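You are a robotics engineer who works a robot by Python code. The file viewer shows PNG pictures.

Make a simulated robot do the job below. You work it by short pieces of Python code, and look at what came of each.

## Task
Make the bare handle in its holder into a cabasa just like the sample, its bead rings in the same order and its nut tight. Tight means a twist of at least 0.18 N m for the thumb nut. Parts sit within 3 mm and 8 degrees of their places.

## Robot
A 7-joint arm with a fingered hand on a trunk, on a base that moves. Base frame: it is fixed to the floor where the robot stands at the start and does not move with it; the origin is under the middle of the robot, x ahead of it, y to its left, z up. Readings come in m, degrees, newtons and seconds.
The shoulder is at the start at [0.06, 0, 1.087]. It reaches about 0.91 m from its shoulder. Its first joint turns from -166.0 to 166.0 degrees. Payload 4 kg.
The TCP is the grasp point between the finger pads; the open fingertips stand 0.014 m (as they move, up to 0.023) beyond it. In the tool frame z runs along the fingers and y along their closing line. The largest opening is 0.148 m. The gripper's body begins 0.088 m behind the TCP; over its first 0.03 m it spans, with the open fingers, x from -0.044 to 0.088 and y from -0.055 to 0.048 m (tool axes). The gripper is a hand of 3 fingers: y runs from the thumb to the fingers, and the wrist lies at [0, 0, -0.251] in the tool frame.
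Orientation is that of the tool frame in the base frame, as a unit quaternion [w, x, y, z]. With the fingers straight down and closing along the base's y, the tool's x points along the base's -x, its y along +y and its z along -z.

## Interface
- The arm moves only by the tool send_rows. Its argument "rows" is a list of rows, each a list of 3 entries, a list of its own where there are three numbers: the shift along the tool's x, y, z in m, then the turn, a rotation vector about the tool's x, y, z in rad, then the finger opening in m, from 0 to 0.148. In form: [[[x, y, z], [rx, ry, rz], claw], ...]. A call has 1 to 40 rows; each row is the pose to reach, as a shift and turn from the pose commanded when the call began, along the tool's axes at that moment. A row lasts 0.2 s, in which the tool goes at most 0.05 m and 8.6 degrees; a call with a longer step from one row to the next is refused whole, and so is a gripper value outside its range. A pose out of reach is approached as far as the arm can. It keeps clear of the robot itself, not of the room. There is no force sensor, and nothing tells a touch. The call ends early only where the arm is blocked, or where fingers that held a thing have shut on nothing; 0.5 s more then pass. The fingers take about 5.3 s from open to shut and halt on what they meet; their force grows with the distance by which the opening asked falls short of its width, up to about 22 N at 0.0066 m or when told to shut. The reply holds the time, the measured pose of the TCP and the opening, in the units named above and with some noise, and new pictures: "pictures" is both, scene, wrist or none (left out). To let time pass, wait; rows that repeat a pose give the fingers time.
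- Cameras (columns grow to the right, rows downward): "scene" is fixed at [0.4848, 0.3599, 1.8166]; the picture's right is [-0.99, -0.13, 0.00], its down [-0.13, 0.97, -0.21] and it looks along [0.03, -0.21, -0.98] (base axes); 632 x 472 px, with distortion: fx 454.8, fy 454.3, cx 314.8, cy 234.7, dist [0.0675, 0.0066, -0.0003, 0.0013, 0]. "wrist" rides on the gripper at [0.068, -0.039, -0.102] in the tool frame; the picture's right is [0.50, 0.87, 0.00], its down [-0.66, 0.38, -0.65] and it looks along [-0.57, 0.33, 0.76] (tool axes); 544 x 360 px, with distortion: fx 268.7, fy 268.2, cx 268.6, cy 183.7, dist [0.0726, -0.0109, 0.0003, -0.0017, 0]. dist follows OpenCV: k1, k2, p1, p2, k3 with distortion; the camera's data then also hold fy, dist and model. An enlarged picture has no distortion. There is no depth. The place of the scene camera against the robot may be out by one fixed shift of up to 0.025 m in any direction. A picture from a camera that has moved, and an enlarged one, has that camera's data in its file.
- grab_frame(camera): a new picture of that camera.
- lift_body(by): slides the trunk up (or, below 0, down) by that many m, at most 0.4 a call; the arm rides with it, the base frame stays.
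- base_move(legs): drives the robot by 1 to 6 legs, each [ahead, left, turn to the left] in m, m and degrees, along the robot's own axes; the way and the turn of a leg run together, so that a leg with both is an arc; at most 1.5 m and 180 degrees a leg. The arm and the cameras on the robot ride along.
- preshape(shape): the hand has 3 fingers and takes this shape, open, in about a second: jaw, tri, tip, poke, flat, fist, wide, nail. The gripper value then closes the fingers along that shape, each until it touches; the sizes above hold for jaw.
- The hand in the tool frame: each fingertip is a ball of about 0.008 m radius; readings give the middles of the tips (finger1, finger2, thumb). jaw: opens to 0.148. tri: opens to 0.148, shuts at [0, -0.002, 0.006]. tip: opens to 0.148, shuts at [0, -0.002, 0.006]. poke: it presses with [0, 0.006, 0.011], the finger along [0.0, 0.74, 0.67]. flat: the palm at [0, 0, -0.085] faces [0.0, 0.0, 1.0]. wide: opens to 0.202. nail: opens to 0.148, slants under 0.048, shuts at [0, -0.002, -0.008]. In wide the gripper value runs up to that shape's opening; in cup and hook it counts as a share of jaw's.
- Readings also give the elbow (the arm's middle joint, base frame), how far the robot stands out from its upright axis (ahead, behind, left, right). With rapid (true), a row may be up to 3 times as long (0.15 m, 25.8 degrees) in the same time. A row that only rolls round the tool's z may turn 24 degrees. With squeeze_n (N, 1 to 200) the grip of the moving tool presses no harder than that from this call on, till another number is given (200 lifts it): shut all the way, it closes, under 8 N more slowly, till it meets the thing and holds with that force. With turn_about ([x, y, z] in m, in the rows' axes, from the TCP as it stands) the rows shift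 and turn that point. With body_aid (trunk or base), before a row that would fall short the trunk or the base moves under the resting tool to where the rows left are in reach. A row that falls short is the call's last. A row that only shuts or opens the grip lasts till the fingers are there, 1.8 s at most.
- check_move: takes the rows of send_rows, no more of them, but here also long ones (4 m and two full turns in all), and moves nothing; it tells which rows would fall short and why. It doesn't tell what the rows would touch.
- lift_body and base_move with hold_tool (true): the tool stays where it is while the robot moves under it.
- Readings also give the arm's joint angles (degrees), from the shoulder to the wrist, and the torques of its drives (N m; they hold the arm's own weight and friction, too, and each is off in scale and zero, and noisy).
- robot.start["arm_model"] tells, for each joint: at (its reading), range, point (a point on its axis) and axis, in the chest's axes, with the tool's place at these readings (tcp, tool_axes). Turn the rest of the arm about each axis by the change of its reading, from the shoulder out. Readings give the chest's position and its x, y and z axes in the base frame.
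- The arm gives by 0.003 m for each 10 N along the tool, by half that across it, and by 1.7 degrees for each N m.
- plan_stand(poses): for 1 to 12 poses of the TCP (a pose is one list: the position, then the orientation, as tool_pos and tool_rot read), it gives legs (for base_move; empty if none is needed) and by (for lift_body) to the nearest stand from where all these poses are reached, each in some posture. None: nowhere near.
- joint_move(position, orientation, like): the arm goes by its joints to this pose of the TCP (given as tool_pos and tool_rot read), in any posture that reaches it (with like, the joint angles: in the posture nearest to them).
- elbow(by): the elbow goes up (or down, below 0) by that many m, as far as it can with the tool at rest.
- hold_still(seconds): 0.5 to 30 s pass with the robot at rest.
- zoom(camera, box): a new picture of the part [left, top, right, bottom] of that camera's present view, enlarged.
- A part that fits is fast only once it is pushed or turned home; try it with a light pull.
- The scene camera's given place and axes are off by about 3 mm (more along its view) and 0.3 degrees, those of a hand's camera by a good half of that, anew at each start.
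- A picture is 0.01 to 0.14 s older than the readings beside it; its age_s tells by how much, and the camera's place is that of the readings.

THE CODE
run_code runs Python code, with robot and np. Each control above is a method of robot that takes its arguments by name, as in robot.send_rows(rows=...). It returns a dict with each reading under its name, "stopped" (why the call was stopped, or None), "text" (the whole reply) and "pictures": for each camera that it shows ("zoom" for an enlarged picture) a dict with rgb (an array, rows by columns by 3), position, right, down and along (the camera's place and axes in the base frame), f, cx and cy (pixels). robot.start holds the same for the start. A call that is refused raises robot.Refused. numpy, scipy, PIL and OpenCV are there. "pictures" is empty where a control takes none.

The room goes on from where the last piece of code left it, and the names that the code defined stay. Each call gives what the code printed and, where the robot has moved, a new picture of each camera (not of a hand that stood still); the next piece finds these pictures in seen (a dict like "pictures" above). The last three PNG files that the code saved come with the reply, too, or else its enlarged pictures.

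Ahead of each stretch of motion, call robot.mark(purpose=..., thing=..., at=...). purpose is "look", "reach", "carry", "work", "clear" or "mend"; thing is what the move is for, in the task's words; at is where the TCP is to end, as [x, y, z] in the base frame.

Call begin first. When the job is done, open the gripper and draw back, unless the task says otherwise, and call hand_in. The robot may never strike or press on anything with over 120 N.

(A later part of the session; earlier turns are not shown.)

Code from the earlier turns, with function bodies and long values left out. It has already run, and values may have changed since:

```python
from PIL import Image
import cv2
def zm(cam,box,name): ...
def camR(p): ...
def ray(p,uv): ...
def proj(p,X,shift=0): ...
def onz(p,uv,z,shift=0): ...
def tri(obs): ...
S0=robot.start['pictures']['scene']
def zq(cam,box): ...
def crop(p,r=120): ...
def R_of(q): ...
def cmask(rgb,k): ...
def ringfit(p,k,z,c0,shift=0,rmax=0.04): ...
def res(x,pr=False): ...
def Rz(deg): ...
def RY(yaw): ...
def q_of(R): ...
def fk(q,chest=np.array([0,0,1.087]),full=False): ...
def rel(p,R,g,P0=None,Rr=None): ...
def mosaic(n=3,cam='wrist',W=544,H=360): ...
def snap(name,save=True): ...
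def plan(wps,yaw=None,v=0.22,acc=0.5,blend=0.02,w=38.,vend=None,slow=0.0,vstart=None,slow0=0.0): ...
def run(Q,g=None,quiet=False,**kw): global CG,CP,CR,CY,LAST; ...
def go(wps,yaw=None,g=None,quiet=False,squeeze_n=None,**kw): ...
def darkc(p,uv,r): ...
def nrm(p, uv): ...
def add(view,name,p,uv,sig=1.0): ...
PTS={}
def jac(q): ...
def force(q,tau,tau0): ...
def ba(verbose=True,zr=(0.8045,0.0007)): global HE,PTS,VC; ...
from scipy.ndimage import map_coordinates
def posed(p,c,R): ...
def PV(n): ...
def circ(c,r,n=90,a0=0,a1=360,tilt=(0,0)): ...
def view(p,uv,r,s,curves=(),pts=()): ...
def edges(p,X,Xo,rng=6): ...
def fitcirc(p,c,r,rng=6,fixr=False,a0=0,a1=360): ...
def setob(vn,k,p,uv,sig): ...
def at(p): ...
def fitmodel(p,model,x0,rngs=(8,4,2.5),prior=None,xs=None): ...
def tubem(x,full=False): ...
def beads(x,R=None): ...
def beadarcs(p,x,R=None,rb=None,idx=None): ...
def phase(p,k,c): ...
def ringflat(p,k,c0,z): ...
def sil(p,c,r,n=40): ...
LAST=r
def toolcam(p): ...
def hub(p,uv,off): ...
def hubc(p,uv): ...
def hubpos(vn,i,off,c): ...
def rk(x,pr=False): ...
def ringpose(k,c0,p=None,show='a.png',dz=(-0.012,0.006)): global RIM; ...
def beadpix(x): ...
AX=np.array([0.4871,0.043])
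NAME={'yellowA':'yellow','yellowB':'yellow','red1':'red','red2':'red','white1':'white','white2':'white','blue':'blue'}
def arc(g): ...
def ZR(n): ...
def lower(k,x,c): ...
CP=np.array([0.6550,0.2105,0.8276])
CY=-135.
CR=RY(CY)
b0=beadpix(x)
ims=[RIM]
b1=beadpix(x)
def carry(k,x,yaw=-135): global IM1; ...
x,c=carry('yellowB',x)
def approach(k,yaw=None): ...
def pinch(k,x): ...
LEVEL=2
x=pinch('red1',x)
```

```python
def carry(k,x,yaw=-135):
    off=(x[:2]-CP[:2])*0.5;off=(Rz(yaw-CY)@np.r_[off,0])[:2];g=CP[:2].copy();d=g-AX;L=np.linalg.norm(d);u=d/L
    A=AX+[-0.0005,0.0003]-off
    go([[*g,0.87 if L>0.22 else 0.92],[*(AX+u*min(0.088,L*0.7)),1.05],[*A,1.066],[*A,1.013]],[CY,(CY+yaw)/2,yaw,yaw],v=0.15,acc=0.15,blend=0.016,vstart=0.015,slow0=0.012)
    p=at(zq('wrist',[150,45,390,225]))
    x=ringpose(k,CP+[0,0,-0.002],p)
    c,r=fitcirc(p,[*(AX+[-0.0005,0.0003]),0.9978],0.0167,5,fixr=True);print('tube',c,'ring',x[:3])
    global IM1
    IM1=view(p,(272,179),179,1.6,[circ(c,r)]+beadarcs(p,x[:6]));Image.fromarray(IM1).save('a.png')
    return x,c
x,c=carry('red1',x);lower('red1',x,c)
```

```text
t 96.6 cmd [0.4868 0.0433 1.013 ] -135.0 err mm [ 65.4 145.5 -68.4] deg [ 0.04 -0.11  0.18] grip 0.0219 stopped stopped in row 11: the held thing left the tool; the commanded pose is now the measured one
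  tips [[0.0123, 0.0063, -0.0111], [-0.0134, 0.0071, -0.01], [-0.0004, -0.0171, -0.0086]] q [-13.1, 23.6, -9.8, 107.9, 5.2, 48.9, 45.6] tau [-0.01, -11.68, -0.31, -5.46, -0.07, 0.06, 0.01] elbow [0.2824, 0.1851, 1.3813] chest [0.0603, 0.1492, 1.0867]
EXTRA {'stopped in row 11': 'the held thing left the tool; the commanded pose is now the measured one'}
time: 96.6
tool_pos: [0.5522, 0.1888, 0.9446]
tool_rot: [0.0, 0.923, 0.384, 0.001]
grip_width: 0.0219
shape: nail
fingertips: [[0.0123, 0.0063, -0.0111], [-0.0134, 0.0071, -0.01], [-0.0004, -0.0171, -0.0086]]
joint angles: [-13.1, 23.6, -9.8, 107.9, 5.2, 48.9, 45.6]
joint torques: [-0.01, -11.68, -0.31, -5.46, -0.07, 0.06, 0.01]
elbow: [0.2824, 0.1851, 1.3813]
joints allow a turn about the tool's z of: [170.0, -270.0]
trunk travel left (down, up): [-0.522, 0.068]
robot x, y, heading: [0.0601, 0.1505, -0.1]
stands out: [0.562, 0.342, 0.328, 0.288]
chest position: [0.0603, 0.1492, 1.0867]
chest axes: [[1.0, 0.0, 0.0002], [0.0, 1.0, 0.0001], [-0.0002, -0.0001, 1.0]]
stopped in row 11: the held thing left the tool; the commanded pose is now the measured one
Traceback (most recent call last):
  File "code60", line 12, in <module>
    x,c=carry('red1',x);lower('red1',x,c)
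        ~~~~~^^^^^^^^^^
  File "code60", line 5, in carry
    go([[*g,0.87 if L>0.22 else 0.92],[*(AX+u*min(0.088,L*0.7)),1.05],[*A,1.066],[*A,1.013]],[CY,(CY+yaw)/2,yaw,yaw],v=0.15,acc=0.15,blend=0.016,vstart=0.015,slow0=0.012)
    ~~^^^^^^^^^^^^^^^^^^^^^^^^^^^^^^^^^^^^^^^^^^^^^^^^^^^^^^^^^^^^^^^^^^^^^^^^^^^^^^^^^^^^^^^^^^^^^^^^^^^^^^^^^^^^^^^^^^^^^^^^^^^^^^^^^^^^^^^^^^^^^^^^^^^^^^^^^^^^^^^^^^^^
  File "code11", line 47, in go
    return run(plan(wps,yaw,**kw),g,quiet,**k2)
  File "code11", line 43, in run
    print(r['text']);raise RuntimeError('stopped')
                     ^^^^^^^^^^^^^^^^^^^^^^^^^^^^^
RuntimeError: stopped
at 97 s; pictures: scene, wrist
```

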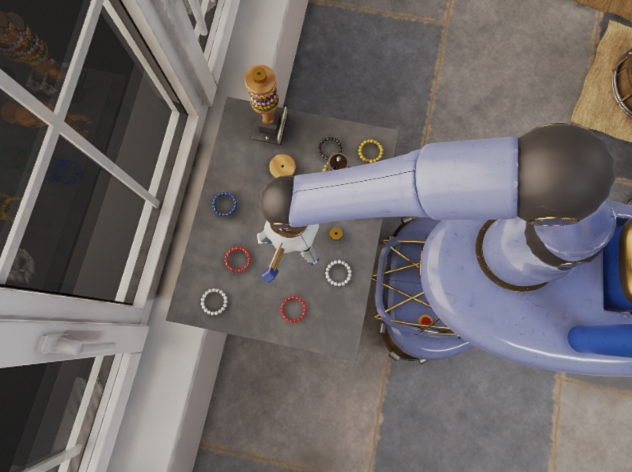

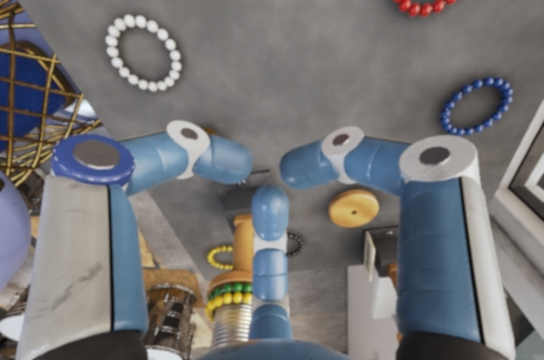

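```python
def scenering(k,c0):
    P=posed(S0,*VC['scene']);uv=proj(P,[c0[0],c0[1],0.805])[0]
    p=posed(zq('scene',[uv[0]-52,uv[1]-39,uv[0]+52,uv[1]+39]),*VC['scene']);return ringflat(p,k,c0,0.805)
c0=onz(posed(S0,*VC['scene']),(237,259),0.805)[0]
c,R,rb,ph=scenering('red1',c0);print(c,R,np.degrees(ph));PTS['red1']=c
for k in('blue','white1','white2','red2','yellowA'): print(k,(scenering(k,PTS[k])[0]-PTS[k])*1000)
def resync():
    global CP,CR,CY
    CP=np.array(LAST['tool_pos']);CR=RY(CY)
resync()
robot.mark(purpose='mend',thing='red bead ring',at=[c[0],c[1],0.805])
go([[c[0],c[1],0.85],[c[0],c[1],0.816]],g=0.055,blend=0.014,v=0.18,acc=0.4)
x=ringpose('red1',c)
```

```text
[0.6804 0.2229 0.805 ] 0.02496908989827778 14.993339162175891
blue [-0.0142 -0.0092  0.0077]
white1 [ 0.0053 -0.0837 -0.0696]
white2 [-0.0636 -0.0768 -0.2542]
red2 [-0.0367  0.1085 -0.0664]
yellowA [-0.0297 -0.0737 -0.1064]
t 99.3 cmd [0.6804 0.2229 0.816 ] -135.0 err mm [0.2 0.  1.3] deg [0.06 0.15 0.03] grip 0.0547 stopped None
  tips [[0.0298, 0.0181, -0.0039], [-0.0297, 0.0181, -0.0031], [0.0002, -0.0353, -0.004]] q [-11.9, 55.3, -7.5, 75.5, 8.1, 49.9, 47.3] tau [-0.04, -18.44, -0.44, -5.18, -0.01, -0.05, -0.03] elbow [0.4116, 0.2068, 1.251] chest [0.0606, 0.1495, 1.0868]
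red1 centre-TCP mm [ -0.97  -0.35 -11.84] tilt [ 0.3 -0.4] phase 15.0 rb 0.0039 n 18 tips over ring [15.5 15.2 15.9]
at 99 s; pictures: scene, wrist, a.png
```

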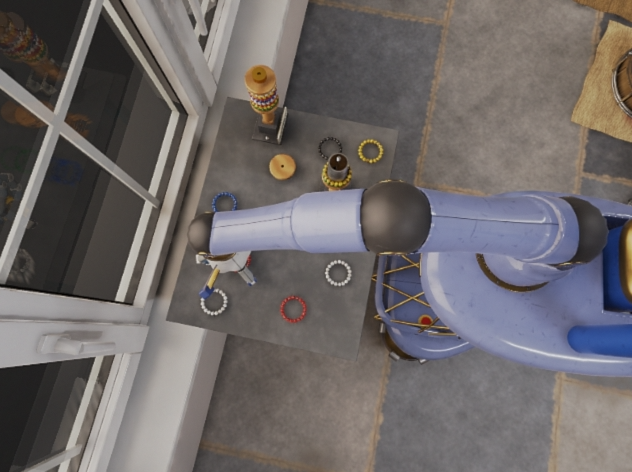

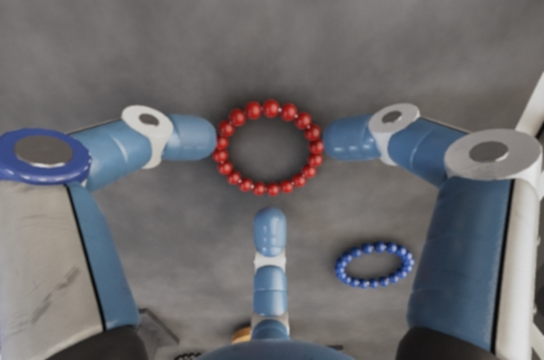

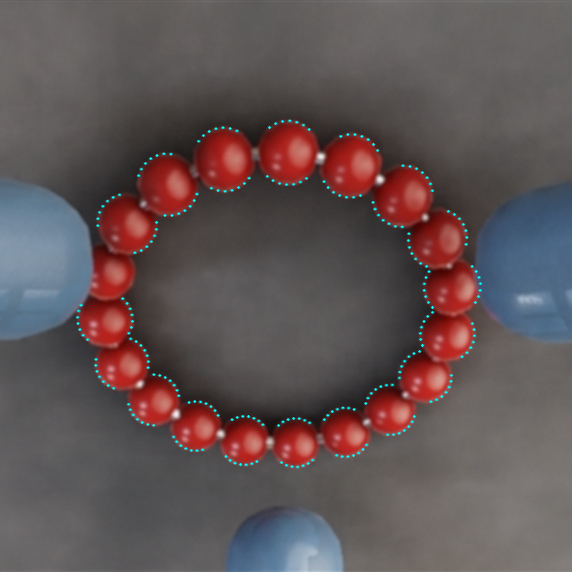

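```python
k='red1';c=CP[:2]+[-0.0009,-0.0001]
run([[*c,z,CY] for z in(0.813,0.8095,0.8078)],0.055)
x=ringpose(k,[*c,0.805]);ims=[RIM];c=c+0.7*(x[:2]-c)
run([[*c,z,CY] for z in(0.807,0.8062,0.8054,0.8046,0.8046)],0,squeeze_n=5)
x=ringpose(k,CP+[0,0,0.0]);ims.append(RIM)
Image.fromarray(np.hstack(ims)).save('a.png')
```

```text
t 100.2 cmd [0.6795 0.2228 0.8078] -135.0 err mm [0.9 0.  0.4] deg [0.06 0.15 0.03] grip 0.0547 stopped None
  tips [[0.0298, 0.0181, -0.0039], [-0.0297, 0.0181, -0.0031], [0.0002, -0.0353, -0.004]] q [-11.9, 56.0, -7.5, 75.8, 8.2, 48.8, 47.3] tau [0.04, -18.28, -0.47, -5.01, -0.01, -0.06, 0.0] elbow [0.4124, 0.2064, 1.2455] chest [0.0607, 0.1495, 1.0868]
red1 centre-TCP mm [ 0.12 -0.46 -3.83] tilt [ 0.2 -0.2] phase 15.1 rb 0.0039 n 16 tips over ring [7.5 7.1 7.8]
t 101.6 cmd [0.6796 0.2224 0.8046] -135.0 err mm [0.8 0.5 3.4] deg [0.06 0.15 0.03] grip 0.0337 stopped stopped in row 1: the held thing left the tool; the commanded pose is now the measured one
  tips [[0.02, 0.0114, -0.0081], [-0.0193, 0.011, -0.0081], [-0.0003, -0.0262, -0.0086]] q [-11.9, 56.0, -7.5, 75.8, 8.2, 48.8, 47.3] tau [-0.02, -18.17, -0.51, -5.31, -0.02, 0.01, 0.0] elbow [0.4124, 0.2064, 1.2455] chest [0.0607, 0.1495, 1.0868]
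EXTRA {'stopped in row 1': 'the held thing left the tool; the commanded pose is now the measured one'}
time: 101.6
tool_pos: [0.6804, 0.2229, 0.808]
tool_rot: [-0.001, 0.924, 0.383, -0.001]
grip_width: 0.0337
shape: nail
fingertips: [[0.02, 0.0114, -0.0081], [-0.0193, 0.011, -0.0081], [-0.0003, -0.0262, -0.0086]]
joint angles: [-11.9, 56.0, -7.5, 75.8, 8.2, 48.8, 47.3]
joint torques: [-0.02, -18.17, -0.51, -5.31, -0.02, 0.01, 0.0]
elbow: [0.4124, 0.2064, 1.2455]
joints allow a turn about the tool's z of: [150.0, -260.0]
trunk travel left (down, up): [-0.522, 0.068]
robot x, y, heading: [0.0601, 0.1506, -0.1]
stands out: [0.695, 0.342, 0.328, 0.288]
chest position: [0.0607, 0.1495, 1.0868]
chest axes: [[1.0, -0.0001, -0.0001], [0.0001, 1.0, -0.0001], [0.0001, 0.0001, 1.0]]
stopped in row 1: the held thing left the tool; the commanded pose is now the measured one
Traceback (most recent call last):
  File "code62", line 5, in <module>
    run([[*c,z,CY] for z in(0.807,0.8062,0.8054,0.8046,0.8046)],0,squeeze_n=5)
    ~~~^^^^^^^^^^^^^^^^^^^^^^^^^^^^^^^^^^^^^^^^^^^^^^^^^^^^^^^^^^^^^^^^^^^^^^^
  File "code11", line 43, in run
    print(r['text']);raise RuntimeError('stopped')
                     ^^^^^^^^^^^^^^^^^^^^^^^^^^^^^
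RuntimeError: stopped
at 102 s; pictures: scene, wrist, a.png
```

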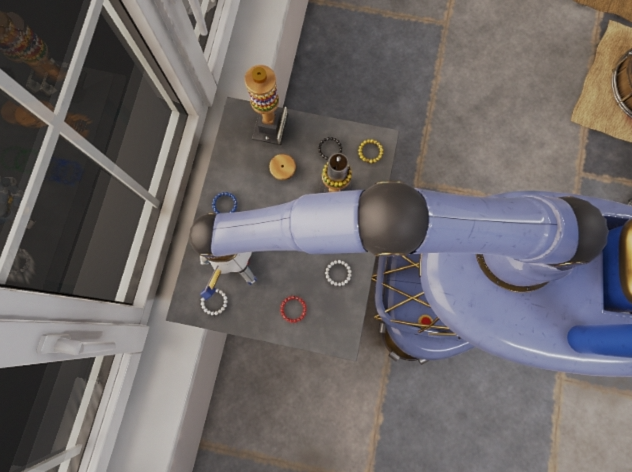

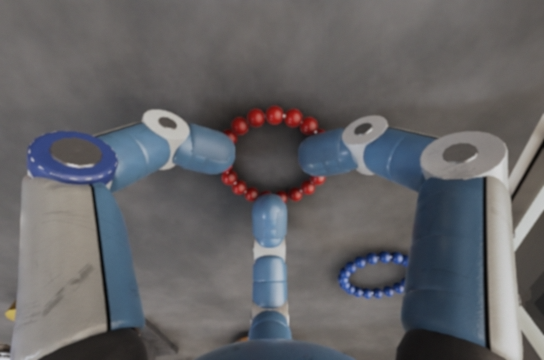

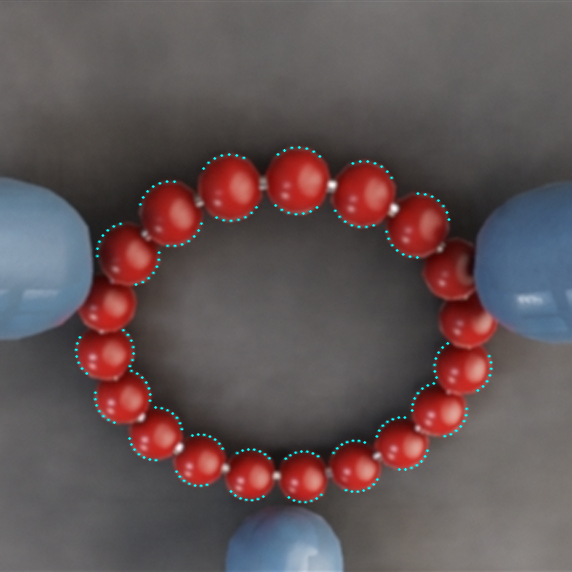

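```python
resync();c=CP[:2].copy()
run([[*c,0.812,CY],[*c,0.812,CY]],[0.02,0.054],squeeze_n=10)
x=ringpose(k,[*c,0.805]);ims=[RIM]
p=at({'f':806.1,'cx':816,'cy':540});c=onz(p,proj(p,x[:3]),0.5*(x[2]+0.8045))[0][:2];print(c)
run([[*c,z,CY] for z in(0.8105,0.807,0.8035)],0.054)
x=ringpose(k,[*c,0.804]);ims.append(RIM)
run([[*CP,CY]],0,squeeze_n=10)
x=ringpose(k,[*c,0.804]);ims.append(RIM)
Image.fromarray(np.hstack(ims)).save('a.png')
```

```text
t 103.8 cmd [0.6804 0.2229 0.812 ] -135.0 err mm [-0.1  0.8  0. ] deg [0.06 0.15 0.03] grip 0.0516 stopped None
  tips [[0.0298, 0.0168, -0.005], [-0.0307, 0.0166, -0.0053], [0.0001, -0.0344, -0.0052]] q [-12.0, 55.6, -7.5, 75.8, 8.1, 49.2, 47.3] tau [-0.01, -18.12, -0.53, -5.34, -0.05, 0.0, -0.01] elbow [0.4095, 0.2063, 1.2435] chest [0.0607, 0.1495, 1.0868]
red1 centre-TCP mm [ 1.92 -0.36 -7.28] tilt [ 0.3 -0.2] phase 18.1 rb 0.00391 n 17 tips over ring [12.1 12.8 12.5]
[0.6823 0.2225]
t 104.7 cmd [0.6823 0.2225 0.8035] -135.0 err mm [0.9 0.2 0.6] deg [0.06 0.15 0.03] grip 0.0522 stopped None
  tips [[0.0298, 0.0168, -0.005], [-0.0307, 0.0166, -0.0053], [0.0001, -0.0344, -0.0052]] q [-11.8, 56.7, -7.4, 75.1, 8.2, 48.8, 47.2] tau [0.31, -18.23, -0.47, -4.91, -0.03, -0.09, -0.02] elbow [0.4164, 0.2068, 1.2392] chest [0.0606, 0.1495, 1.0868]
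red1 centre-TCP mm [-0.23  0.06  0.63] tilt [ 0.3 -0.2] phase 18.2 rb 0.0039 n 15 tips over ring [4.2 4.9 4.5]
t 105.7 cmd [0.6823 0.2225 0.8035] -135.0 err mm [-0.1  0.8  0.5] deg [0.06 0.15 0.03] grip 0.0511 stopped None
  tips [[0.028, 0.0156, -0.0067], [-0.0278, 0.0159, -0.0061], [0.0005, -0.0333, -0.0067]] q [-11.8, 56.6, -7.4, 75.2, 8.2, 48.7, 47.3] tau [0.02, -16.84, -0.61, -4.8, -0.07, -0.01, -0.01] elbow [0.4158, 0.2095, 1.2405] chest [0.0605, 0.1495, 1.0868]
red1 centre-TCP mm [-0.3   0.13 -0.15] tilt [ 0.4 -0.2] phase 18.2 rb 0.00391 n 15 tips over ring [6.7 6.5 6.8]
at 106 s; pictures: scene, wrist, a.png
```

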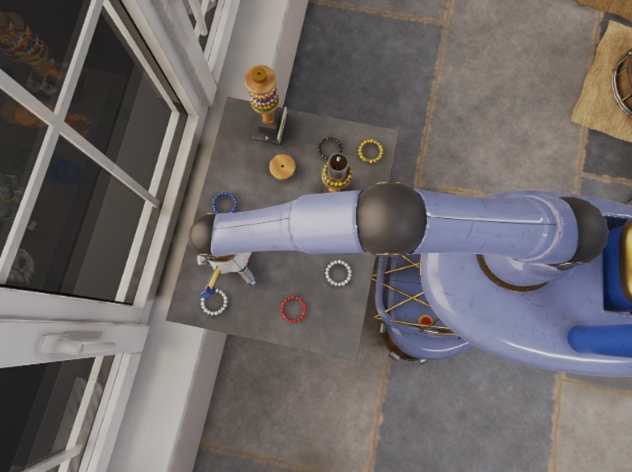

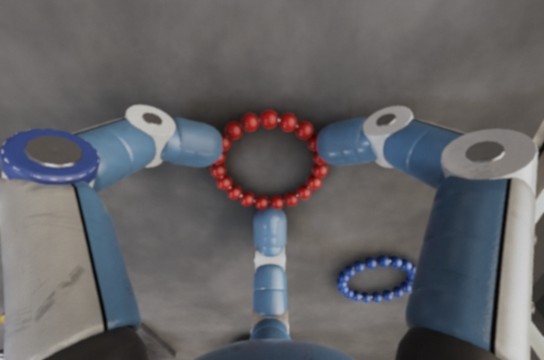

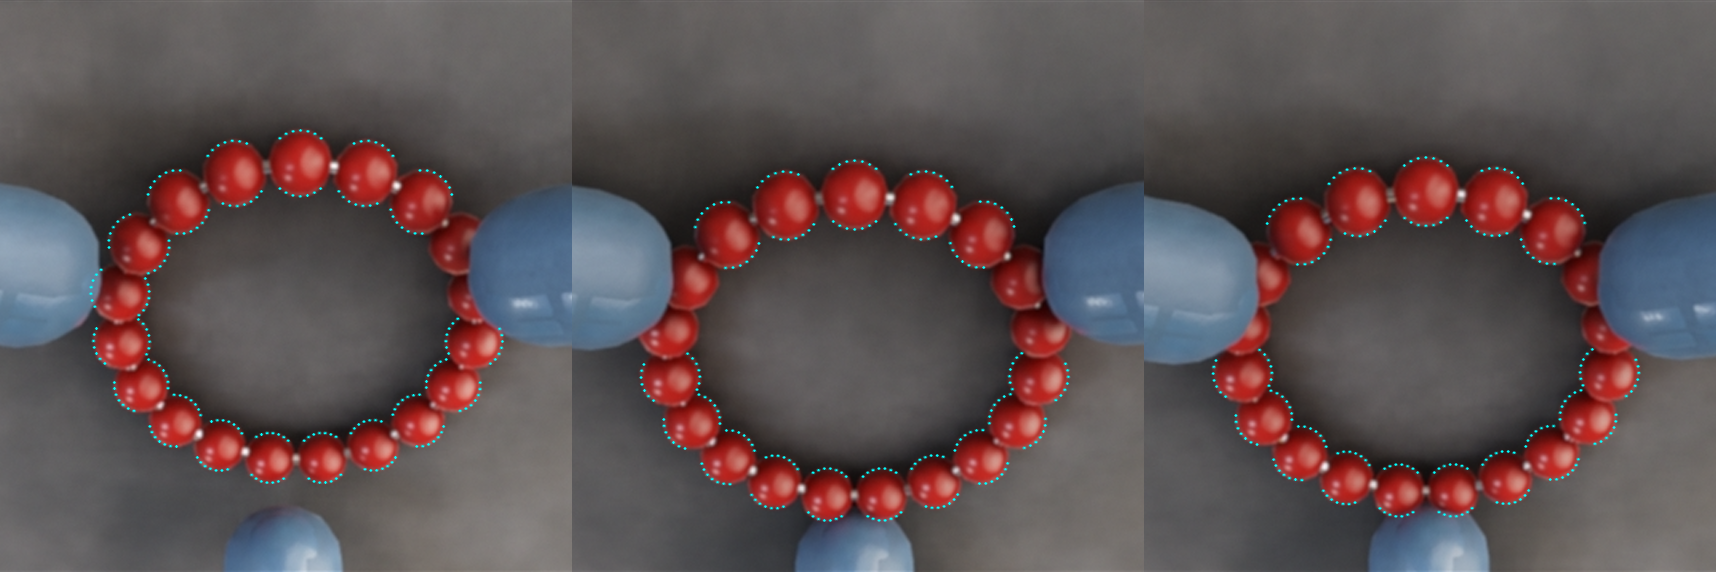

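```python
ims=[];b0=beadpix(x)
run([[*c,z,CY] for z in(0.805,0.8065,0.808)],0)
x=ringpose(k,CP-[0,0,0.001]);ims.append(RIM);b1=beadpix(x);print(np.round((b1-b0)[::3],1).tolist())
for i in range(2):
    LAST=robot.hold_still(seconds=2);print(LAST['time'],LAST['grip_width'],LAST['fingertips'],LAST['stopped'])
    b0=b1;x=ringpose(k,CP-[0,0,0.001]);ims.append(RIM);b1=beadpix(x);print(np.round((b1-b0)[::3],1).tolist())
Image.fromarray(np.hstack(ims)).save('a.png')
```

```text
t 106.8 cmd [0.6823 0.2225 0.808 ] -135.0 err mm [-1.5  1.1 -0.2] deg [0.06 0.15 0.03] grip 0.0507 stopped None
  tips [[0.028, 0.0156, -0.0067], [-0.0278, 0.0159, -0.0061], [0.0003, -0.0315, -0.0076]] q [-11.8, 56.3, -7.5, 75.2, 8.2, 49.1, 47.3] tau [0.07, -18.21, -0.5, -5.45, -0.01, 0.03, -0.01] elbow [0.4115, 0.2076, 1.2427] chest [0.0607, 0.1495, 1.0867]
red1 centre-TCP mm [ 0.01  0.09 -1.91] tilt [0.6 0.3] phase 18.9 rb 0.0039 n 15 tips over ring [8.6 8.3 9.2]
[[15.5, 32.1], [56.3, 1.8], [35.0, -39.9], [-14.2, -41.3], [-39.7, -16.5], [-35.9, 12.5], [-1.7, 32.0]]
108.8 0.0507 [[0.028, 0.0156, -0.0067], [-0.0278, 0.0159, -0.0061], [0.0003, -0.0315, -0.0076]] None
red1 centre-TCP mm [ 0.08  0.05 -1.84] tilt [0.7 0.3] phase 18.9 rb 0.00389 n 15 tips over ring [8.6 8.2 9.1]
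[[0.6, 0.3], [0.6, 0.3], [0.5, 0.4], [0.5, 0.4], [0.5, 0.4], [0.5, 0.3], [0.6, 0.3]]
110.8 0.0507 [[0.028, 0.0156, -0.0067], [-0.0278, 0.0159, -0.0061], [0.0003, -0.0315, -0.0076]] None
red1 centre-TCP mm [ 0.08  0.05 -1.85] tilt [0.7 0.3] phase 18.9 rb 0.00389 n 15 tips over ring [8.6 8.3 9.1]
[[-0.0, -0.1], [-0.0, -0.0], [-0.0, 0.0], [-0.0, 0.0], [0.0, -0.0], [-0.0, -0.1], [-0.0, -0.1]]
at 111 s; pictures: scene, wrist, a.png
```

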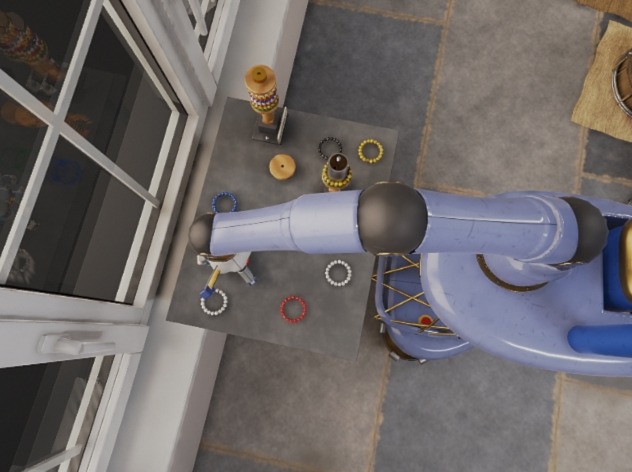

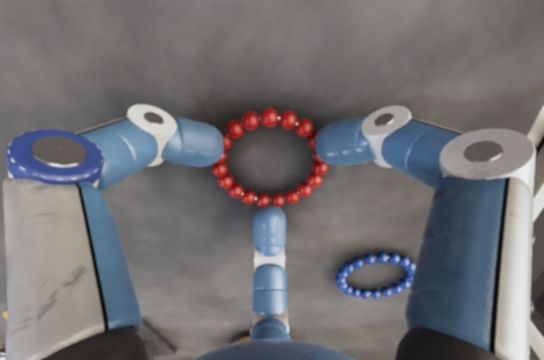

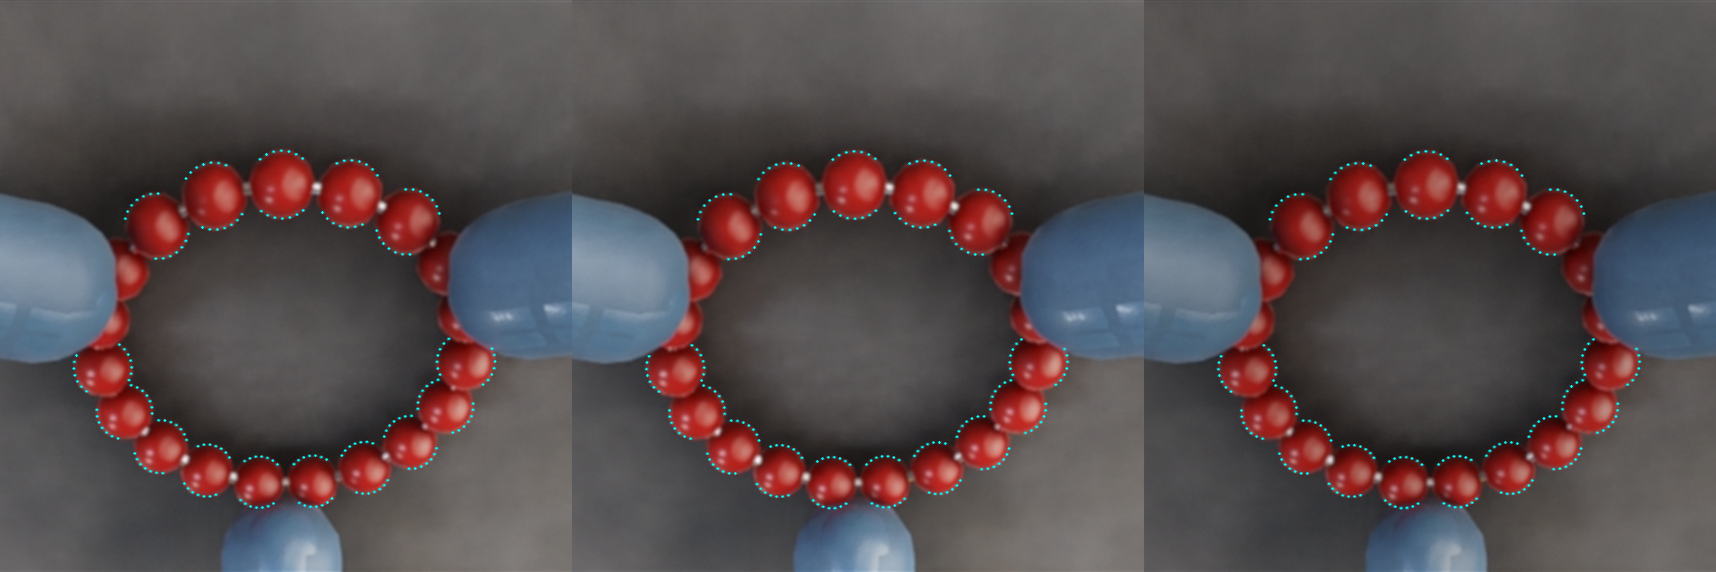

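```python
robot.mark(purpose='carry',thing='red bead ring',at=[*AX,ZR(LEVEL)])
ims=[RIM];b0=beadpix(x)
run([[*c,z,CY] for z in(0.8095,0.8115,0.814,0.8165,0.819,0.821,0.8225)],0)
x=ringpose(k,CP-[0,0,0.001]);ims.append(RIM);b1=beadpix(x);print(np.round((b1-b0)[::3],1).tolist())
Image.fromarray(np.hstack(ims)).save('a.png')
zm('wrist',[230,180,310,240],'w_b');zm('scene',[185,215,275,290],'s_a')
```

```text
t 112.4 cmd [0.6823 0.2225 0.8225] -135.0 err mm [-1.   1.  -0.6] deg [0.06 0.15 0.03] grip 0.0507 stopped None
  tips [[0.028, 0.0156, -0.0067], [-0.028, 0.0154, -0.0058], [0.0003, -0.0315, -0.0076]] q [-11.9, 54.7, -7.6, 75.3, 8.0, 50.5, 47.3] tau [-0.07, -18.1, -0.53, -5.7, -0.03, 0.06, 0.0] elbow [0.4088, 0.2066, 1.2504] chest [0.0606, 0.1494, 1.0868]
red1 centre-TCP mm [ 0.01  0.06 -1.73] tilt [1.1 0.5] phase 18.7 rb 0.00375 n 15 tips over ring [8.5 8.  8.7]
[[-0.3, 0.7], [0.2, 1.0], [-0.2, 0.7], [-0.8, 0.3], [-0.9, -0.0], [-1.0, -0.0], [-0.6, 0.5]]
w_b (358, 544, 3) {'position': array([0.7015, 0.2996, 0.9248]), 'right': array([ 0.9664, -0.257 , -0.001 ]), 'down': array([-0.1936, -0.7306,  0.6549]), 'along': array([-0.169 , -0.6326, -0.7557]), 'f': 1606.7, 'cx': 263.5, 'cy': 22.0, 'age_s': 0.017}
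s_a (472, 632, 3) {'position': array([0.4848, 0.3599, 1.8166]), 'right': array([-0.9916, -0.1294,  0.    ]), 'down': array([-0.1264,  0.9689, -0.2129]), 'along': array([ 0.0275, -0.2111, -0.9771]), 'f': 2864.3, 'cx': 848.1, 'cy': 124.0, 'age_s': 0.013}
at 112 s; pictures: scene, wrist, a.png, w_b.png, s_a.png
```

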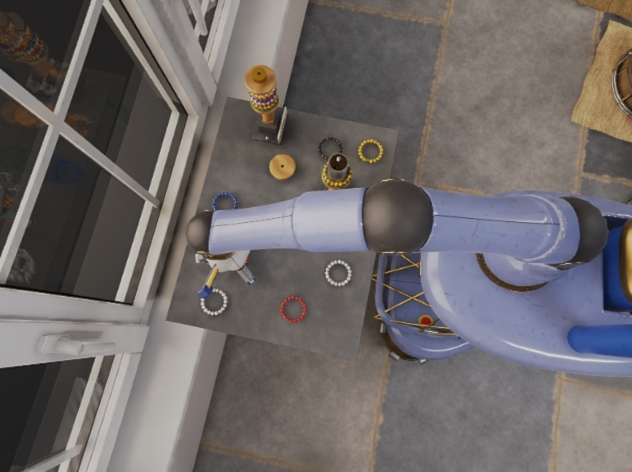

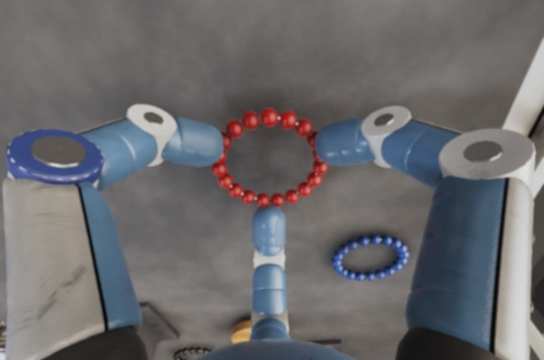

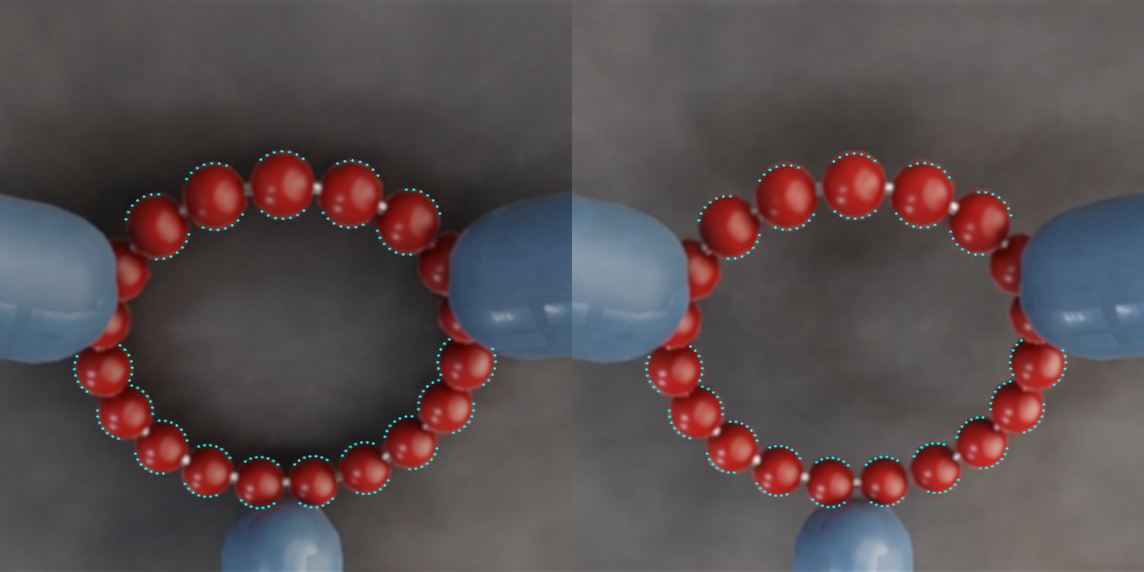

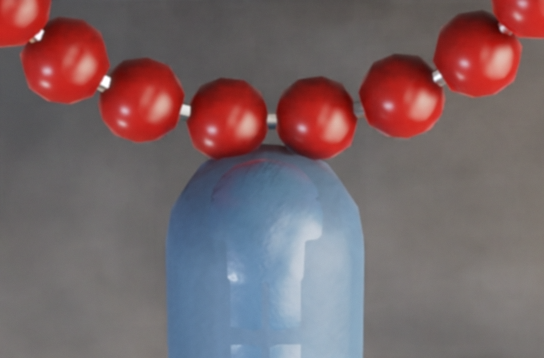

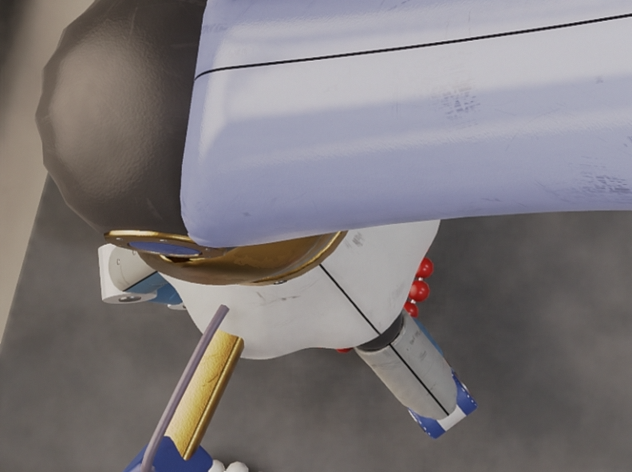

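```python
def carry(k,x,yaw=-135,v=0.11):
    off=(x[:2]-CP[:2])*0.5;off=(Rz(yaw-CY)@np.r_[off,0])[:2];g=CP[:2].copy();d=g-AX;L=np.linalg.norm(d);u=d/L
    A=AX+[0,0]-off
    w=[[*g,CP[2]+0.012]]+([[*(AX+u*0.15),0.88]] if L>0.16 else [[*g,0.9]])
    go(w+[[*(AX+u*0.1),1.04],[*A,1.056],[*A,1.013]],[CY,CY,(CY+yaw)/2,yaw,yaw],v=v,acc=0.12,blend=0.014,vstart=0.015,slow0=0.006)
    p=at(zq('wrist',[150,45,390,225]))
    x=ringpose(k,CP+[0,0,-0.002],p)
    c,r=fitcirc(p,[*(AX+[0,0]),0.9978],0.0167,6,fixr=True);print('tube',c,'ring',x[:3])
    global IM1
    IM1=view(p,(272,179),179,1.6,[circ(c,r)]+beadarcs(p,x[:6]));Image.fromarray(IM1).save('a.png')
    return x,c
x,c=carry('red1',x)
```

```text
t 118.1 cmd [0.4871 0.043  1.013 ] -135.0 err mm [-0.7 -0.4  0.7] deg [0.06 0.15 0.03] grip 0.0507 stopped None
  tips [[0.028, 0.0156, -0.0067], [-0.028, 0.0154, -0.0058], [0.0003, -0.0315, -0.0076]] q [2.5, 10.1, -15.3, 113.7, 3.1, 56.7, 25.8] tau [0.11, -9.57, -0.06, -5.52, -0.02, -0.05, 0.0] elbow [0.2108, 0.1372, 1.4142] chest [0.0606, 0.1494, 1.0868]
red1 centre-TCP mm [ 0.02  0.05 -1.74] tilt [1.  0.1] phase 18.7 rb 0.00373 n 15 tips over ring [8.3 8.1 8.9]
tube [0.4862 0.0433 0.9978] ring [0.4871 0.043  1.0113]
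at 118 s; pictures: scene, wrist, a.png
```

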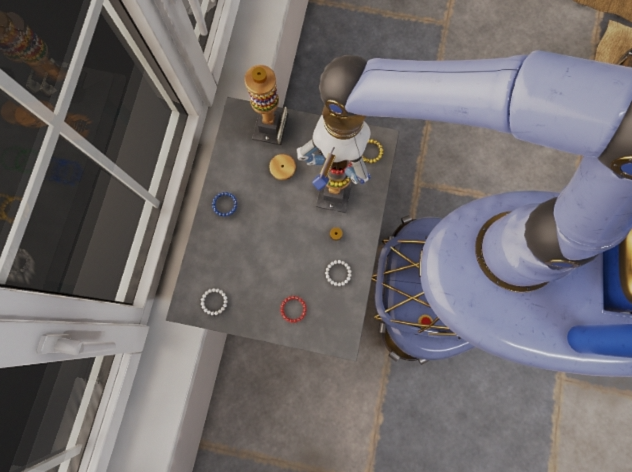

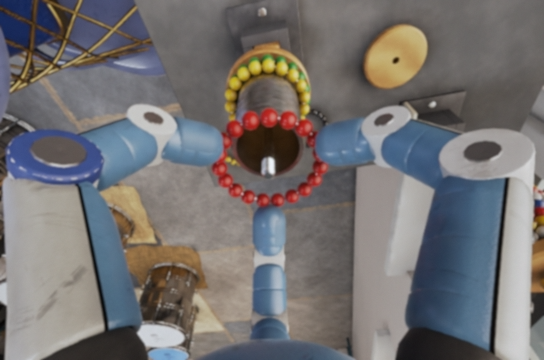

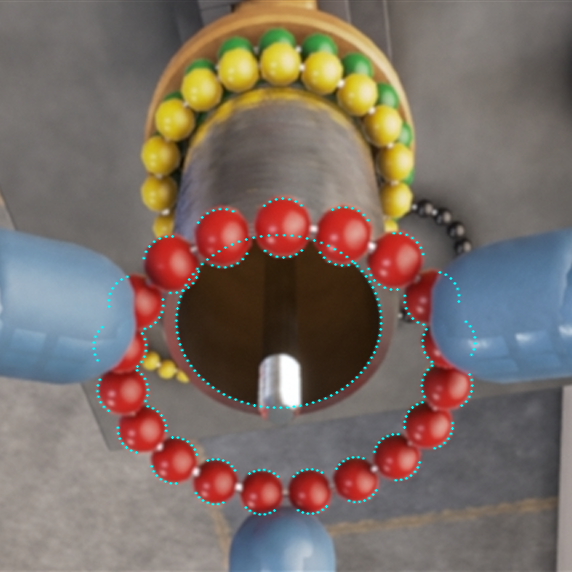

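```python
lower('red1',x,c)
def stackfit(p,ax,cols,z0=0.9348,pitch=0.0079,half=55):
    out=[];cv=[];v=p['position'][:2]-ax;a0=np.arctan2(v[1],v[0])
    for n,k in enumerate(cols):
        m=cv2.GaussianBlur(cmask(p['rgb'],k).astype(np.float32),(0,0),1.0);best=None
        for dz in np.arange(-0.005,0.0031,0.0003):
            for ph in np.linspace(0,2*np.pi/19,16,endpoint=False):
                B=beads(np.r_[ax,z0+n*pitch+dz,0,0,ph]);a=np.arctan2(B[:,1]-ax[1],B[:,0]-ax[0]);B=B[np.cos(a-a0)>np.cos(np.radians(half))]
                vv=B-p['position'];vv/=np.linalg.norm(vv,axis=1)[:,None];dn=np.array([0,0,-1.])+vv*vv[:,2:];dn/=np.linalg.norm(dn,axis=1)[:,None];t=np.cross(vv,dn)
                aa=np.radians(np.linspace(-60,60,7));D=(np.cos(aa)[None,:,None]*dn[:,None]+np.sin(aa)[None,:,None]*t[:,None])
                s=[map_coordinates(m,proj(p,(B[:,None]+D*r).reshape(-1,3))[:,::-1].T,order=1).mean() for r in(0.0027,0.0046)]
                if best is None or s[0]-s[1]>best[0]: best=(s[0]-s[1],z0+n*pitch+dz,ph,(B[:,None]+D*0.0038).reshape(-1,3))
        out.append((k,round(best[1],4),round(float(np.degrees(best[2])),1),round(float(best[0]),2)));cv.append(best[3])
    return out,cv
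SAX=PTS['samplenut'][:2]
p=PV('v2');o,cv=stackfit(p,SAX,['green','yellow','red','white','blue','red','yellow','white']);print(o)
i1=view(p,proj(p,[*SAX,0.97])[0],130,3,cv)
p=at(zq('wrist',[150,45,390,225]));o,cv=stackfit(p,AX,['green','yellow','red']);print(o)
Image.fromarray(np.hstack([i1,view(p,(272,150),130,3,cv)])).save('b.png')
```

```text
corr mm [-0.8624  0.2386]
t 120.2 cmd [0.4862 0.0432 0.9546] -135.0 err mm [0.4 1.  0.7] deg [0.06 0.15 0.03] grip 0.0507 stopped None
  tips [[0.0282, 0.0156, -0.0059], [-0.028, 0.0154, -0.0058], [-0.0008, -0.0322, -0.0062]] q [3.3, 15.4, -14.7, 118.6, 5.2, 46.6, 23.9] tau [0.1, -10.7, -0.2, -5.0, -0.01, -0.03, -0.04] elbow [0.2466, 0.1358, 1.4017] chest [0.0606, 0.1494, 1.0868]
t 122.0 cmd [0.4871 0.043  0.9586] -135.0 err mm [0.2 0.8 0.9] deg [0.06 0.15 0.03] grip 0.061 stopped None
  tips [[0.0328, 0.0188, -0.0009], [-0.0328, 0.0193, -0.0003], [0.0004, -0.0393, -0.0014]] q [3.2, 15.1, -14.7, 118.2, 5.0, 47.4, 24.1] tau [-0.17, -10.03, -0.21, -5.46, -0.04, 0.05, 0.01] elbow [0.241, 0.1339, 1.4028] chest [0.0605, 0.1494, 1.0868]
[('green', np.float64(0.9364), 1.2, 0.73), ('yellow', np.float64(0.9431), 9.5, 0.78), ('red', np.float64(0.9522), 0.0, 0.75), ('white', np.float64(0.9595), 0.0, 0.2), ('blue', np.float64(0.9683), 17.8, 0.76), ('red', np.float64(0.9759), 7.1, 0.78), ('yellow', np.float64(0.9844), 15.4, 0.78), ('white', np.float64(0.9929), 0.0, 0.16)]
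[('green', np.float64(0.937), 0.0, 0.91), ('yellow', np.float64(0.9446), 17.8, 0.8), ('red', np.float64(0.9525), 0.0, 0.87)]
at 122 s; pictures: scene, wrist, a.png, b.png
```

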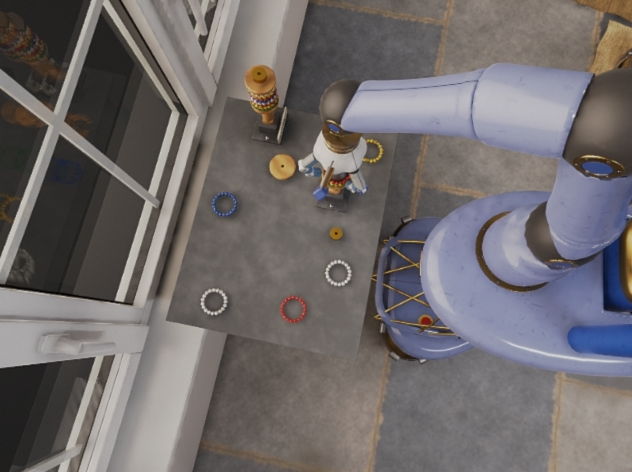

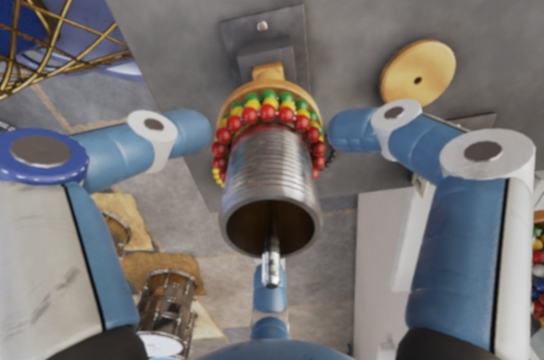

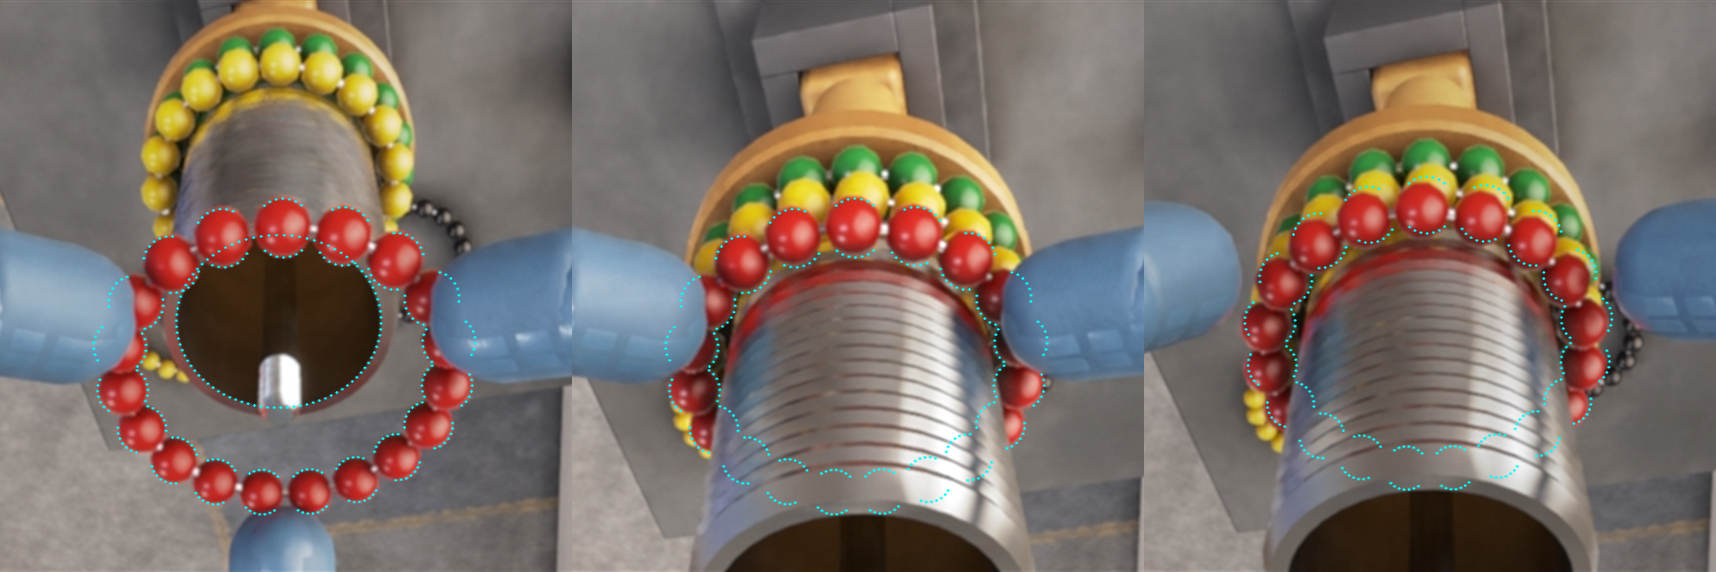

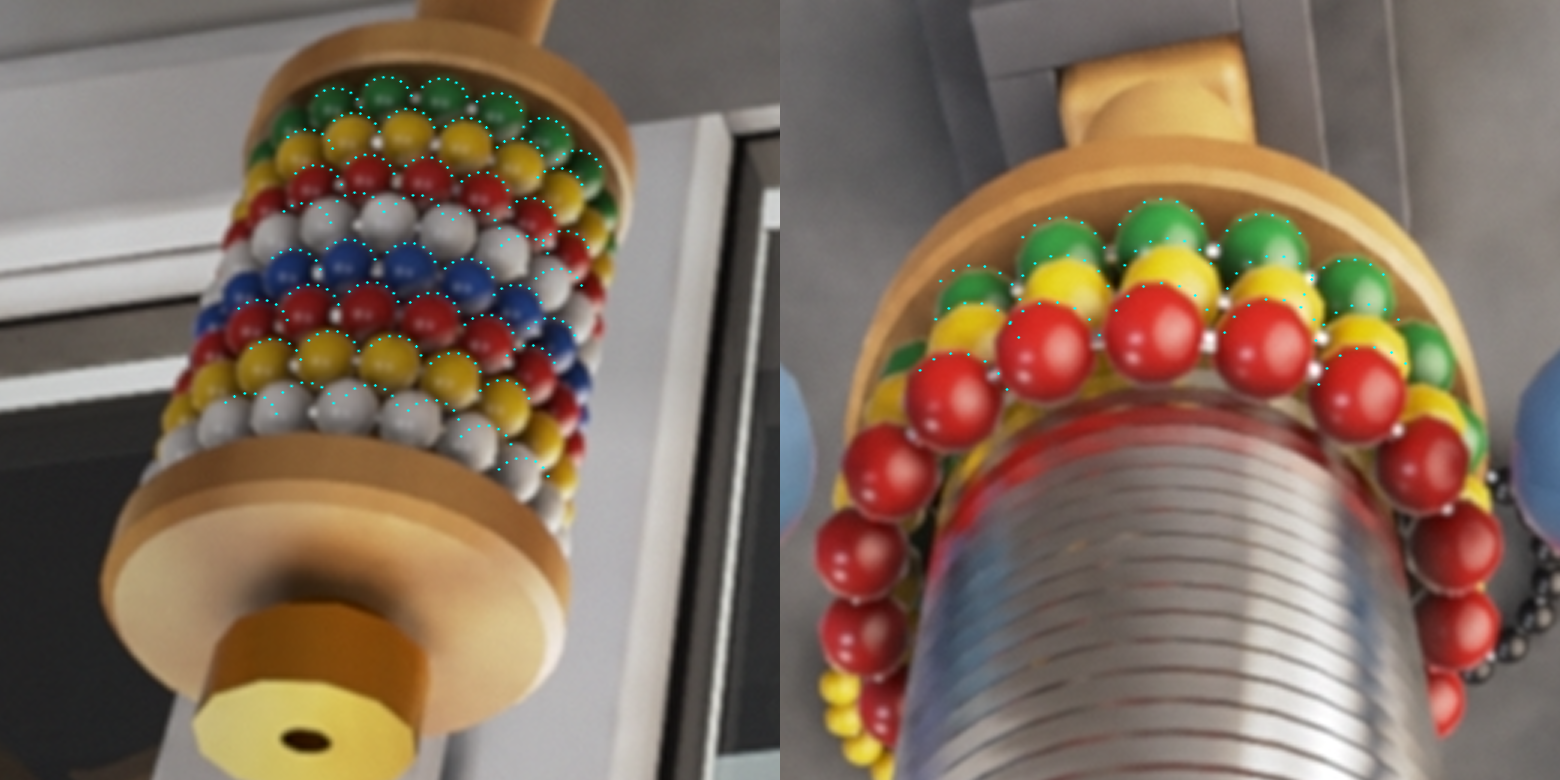

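```python
def ZR(n): return 0.9398+0.008*n
_cm=cmask
def cmask(rgb,k):
    if k.startswith('white'):
        h=cv2.cvtColor(rgb,cv2.COLOR_RGB2HSV).astype(int);S,Vv=h[...,1],h[...,2]
        return (S<40)&(Vv>max(120,np.median(Vv[S<40])+40))
    return _cm(rgb,k)
def bestyaw(k,around=-135):
    ph=np.degrees(scenering(k,PTS[k])[3]);P=360/19;y=-135+ph+0.6
    return float(around+(y-around+P/2)%P-P/2)
def approach(k,yaw=None):
    g=PTS[k][:2]+[-0.0004,0]
    robot.mark(purpose='reach',thing=NAME[k]+' bead ring',at=[g[0],g[1],0.804])
    yw=CY if yaw is None else yaw
    Q=plan(arc(g)+[[*g,0.814]],[CY,(CY+yw)/2,yw,yw],blend=0.016)
    run(Q,np.where(np.linalg.norm(Q[:,:2]-AX,axis=1)>0.04,0.0525,0.061))
    return ringpose(k,[*g,0.805])
def pinch(k,x):
    p=at({'f':806.1,'cx':816,'cy':540});c=x[:3];assert abs(c[2]-0.8048)<0.003
    c=onz(p,proj(p,c),0.6*c[2]+0.4*0.8047)[0];print('corr mm',(c-CP)[:2]*1000,'z',c[2]);assert np.linalg.norm((c-CP)[:2])<0.004
    z0=c[2]-0.0011;c=c[:2];run([[*c,z,CY] for z in(0.812,0.8085,z0+0.002,z0)],0.0525)
    x=ringpose(k,[*c,0.805]);ims=[RIM]
    run([[*CP,CY]],0,squeeze_n=10)
    x=ringpose(k,CP+[0,0,0.0]);ims.append(RIM)
    robot.mark(purpose='carry',thing=NAME[k]+' bead ring',at=[*AX,ZR(LEVEL)])
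    run([[*c,z0+dz,CY] for dz in(0.0015,0.003,0.0045,0.006,0.0075,0.009,0.0105)],0)
    x=ringpose(k,CP+[0,0,-0.001]);ims.append(RIM)
    Image.fromarray(np.hstack(ims)).save('a.png');return x
LEVEL=3;k='white1';y=bestyaw(k);print(y)
x=approach(k,y);x=pinch(k,x)
```

```text
-127.54834933305884
t 125.0 cmd [0.455  0.2246 0.814 ] -127.5 err mm [-1.5  0.7  0.2] deg [-0.2   0.15  0.01] grip 0.0521 stopped None
  tips [[0.0304, 0.0168, -0.0054], [-0.0306, 0.0173, -0.0054], [0.0007, -0.0344, -0.006]] q [-14.2, 30.5, -1.8, 130.4, 1.9, 19.3, 48.4] tau [0.36, -12.08, 0.38, -2.73, -0.01, -0.08, -0.04] elbow [0.3133, 0.2015, 1.358] chest [0.0606, 0.1495, 1.0868]
white1 centre-TCP mm [ 0.53 -0.4  -9.77] tilt [0.5 0.1] phase 6.8 rb 0.00393 n 10 tips over ring [15.1 15.5 15.6]
corr mm [ 0.5497 -0.2686] z 0.804416422869574
t 126.1 cmd [0.4555 0.2244 0.8033] -127.5 err mm [-1.2  0.5  2.1] deg [-0.26  0.    0.01] grip 0.0518 stopped None
  tips [[0.0304, 0.0168, -0.0054], [-0.0299, 0.0177, -0.0058], [0.0007, -0.0344, -0.006]] q [-14.2, 32.2, -1.7, 130.1, 2.1, 17.7, 48.4] tau [-0.51, -11.03, 0.12, -2.48, 0.01, -0.04, 0.02] elbow [0.3196, 0.1992, 1.3536] chest [0.0605, 0.1494, 1.0868]
white1 centre-TCP mm [-0.39 -0.58 -0.41] tilt [0.4 0. ] phase 6.9 rb 0.00393 n 12 tips over ring [5.7 6.4 6.2]
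t 127.0 cmd [0.4555 0.2244 0.8033] -127.5 err mm [-1.3  0.5  2.4] deg [-0.21 -0.1   0.01] grip 0.0511 stopped None
  tips [[0.0284, 0.0154, -0.0063], [-0.028, 0.0154, -0.0066], [0.0001, -0.0325, -0.006]] q [-14.1, 32.1, -1.6, 130.1, 2.1, 17.8, 48.3] tau [-0.27, -11.01, 0.32, -2.41, -0.04, 0.12, 0.01] elbow [0.3196, 0.1992, 1.3536] chest [0.0605, 0.1494, 1.0868]
white1 centre-TCP mm [ 0.34 -0.55 -0.58] tilt [0.4 0.1] phase 8.5 rb 0.00393 n 11 tips over ring [6.8 7.4 6.4]
t 128.7 cmd [0.4555 0.2244 0.8138] -127.5 err mm [-0.4  0.4  0.2] deg [-0.21 -0.1   0.01] grip 0.0511 stopped None
  tips [[0.0284, 0.0154, -0.0063], [-0.0266, 0.0173, -0.0063], [0.0001, -0.0325, -0.006]] q [-14.2, 30.5, -1.8, 130.3, 2.0, 19.2, 48.3] tau [0.37, -11.79, 0.2, -2.86, -0.03, 0.07, -0.04] elbow [0.3152, 0.1992, 1.3598] chest [0.0605, 0.1494, 1.0868]
white1 centre-TCP mm [ 0.5  -0.29 -1.89] tilt [-0.2  1. ] phase 12.1 rb 0.00392 n 10 tips over ring [8.8 8.  7.5]
at 129 s; pictures: scene, wrist, a.png
```

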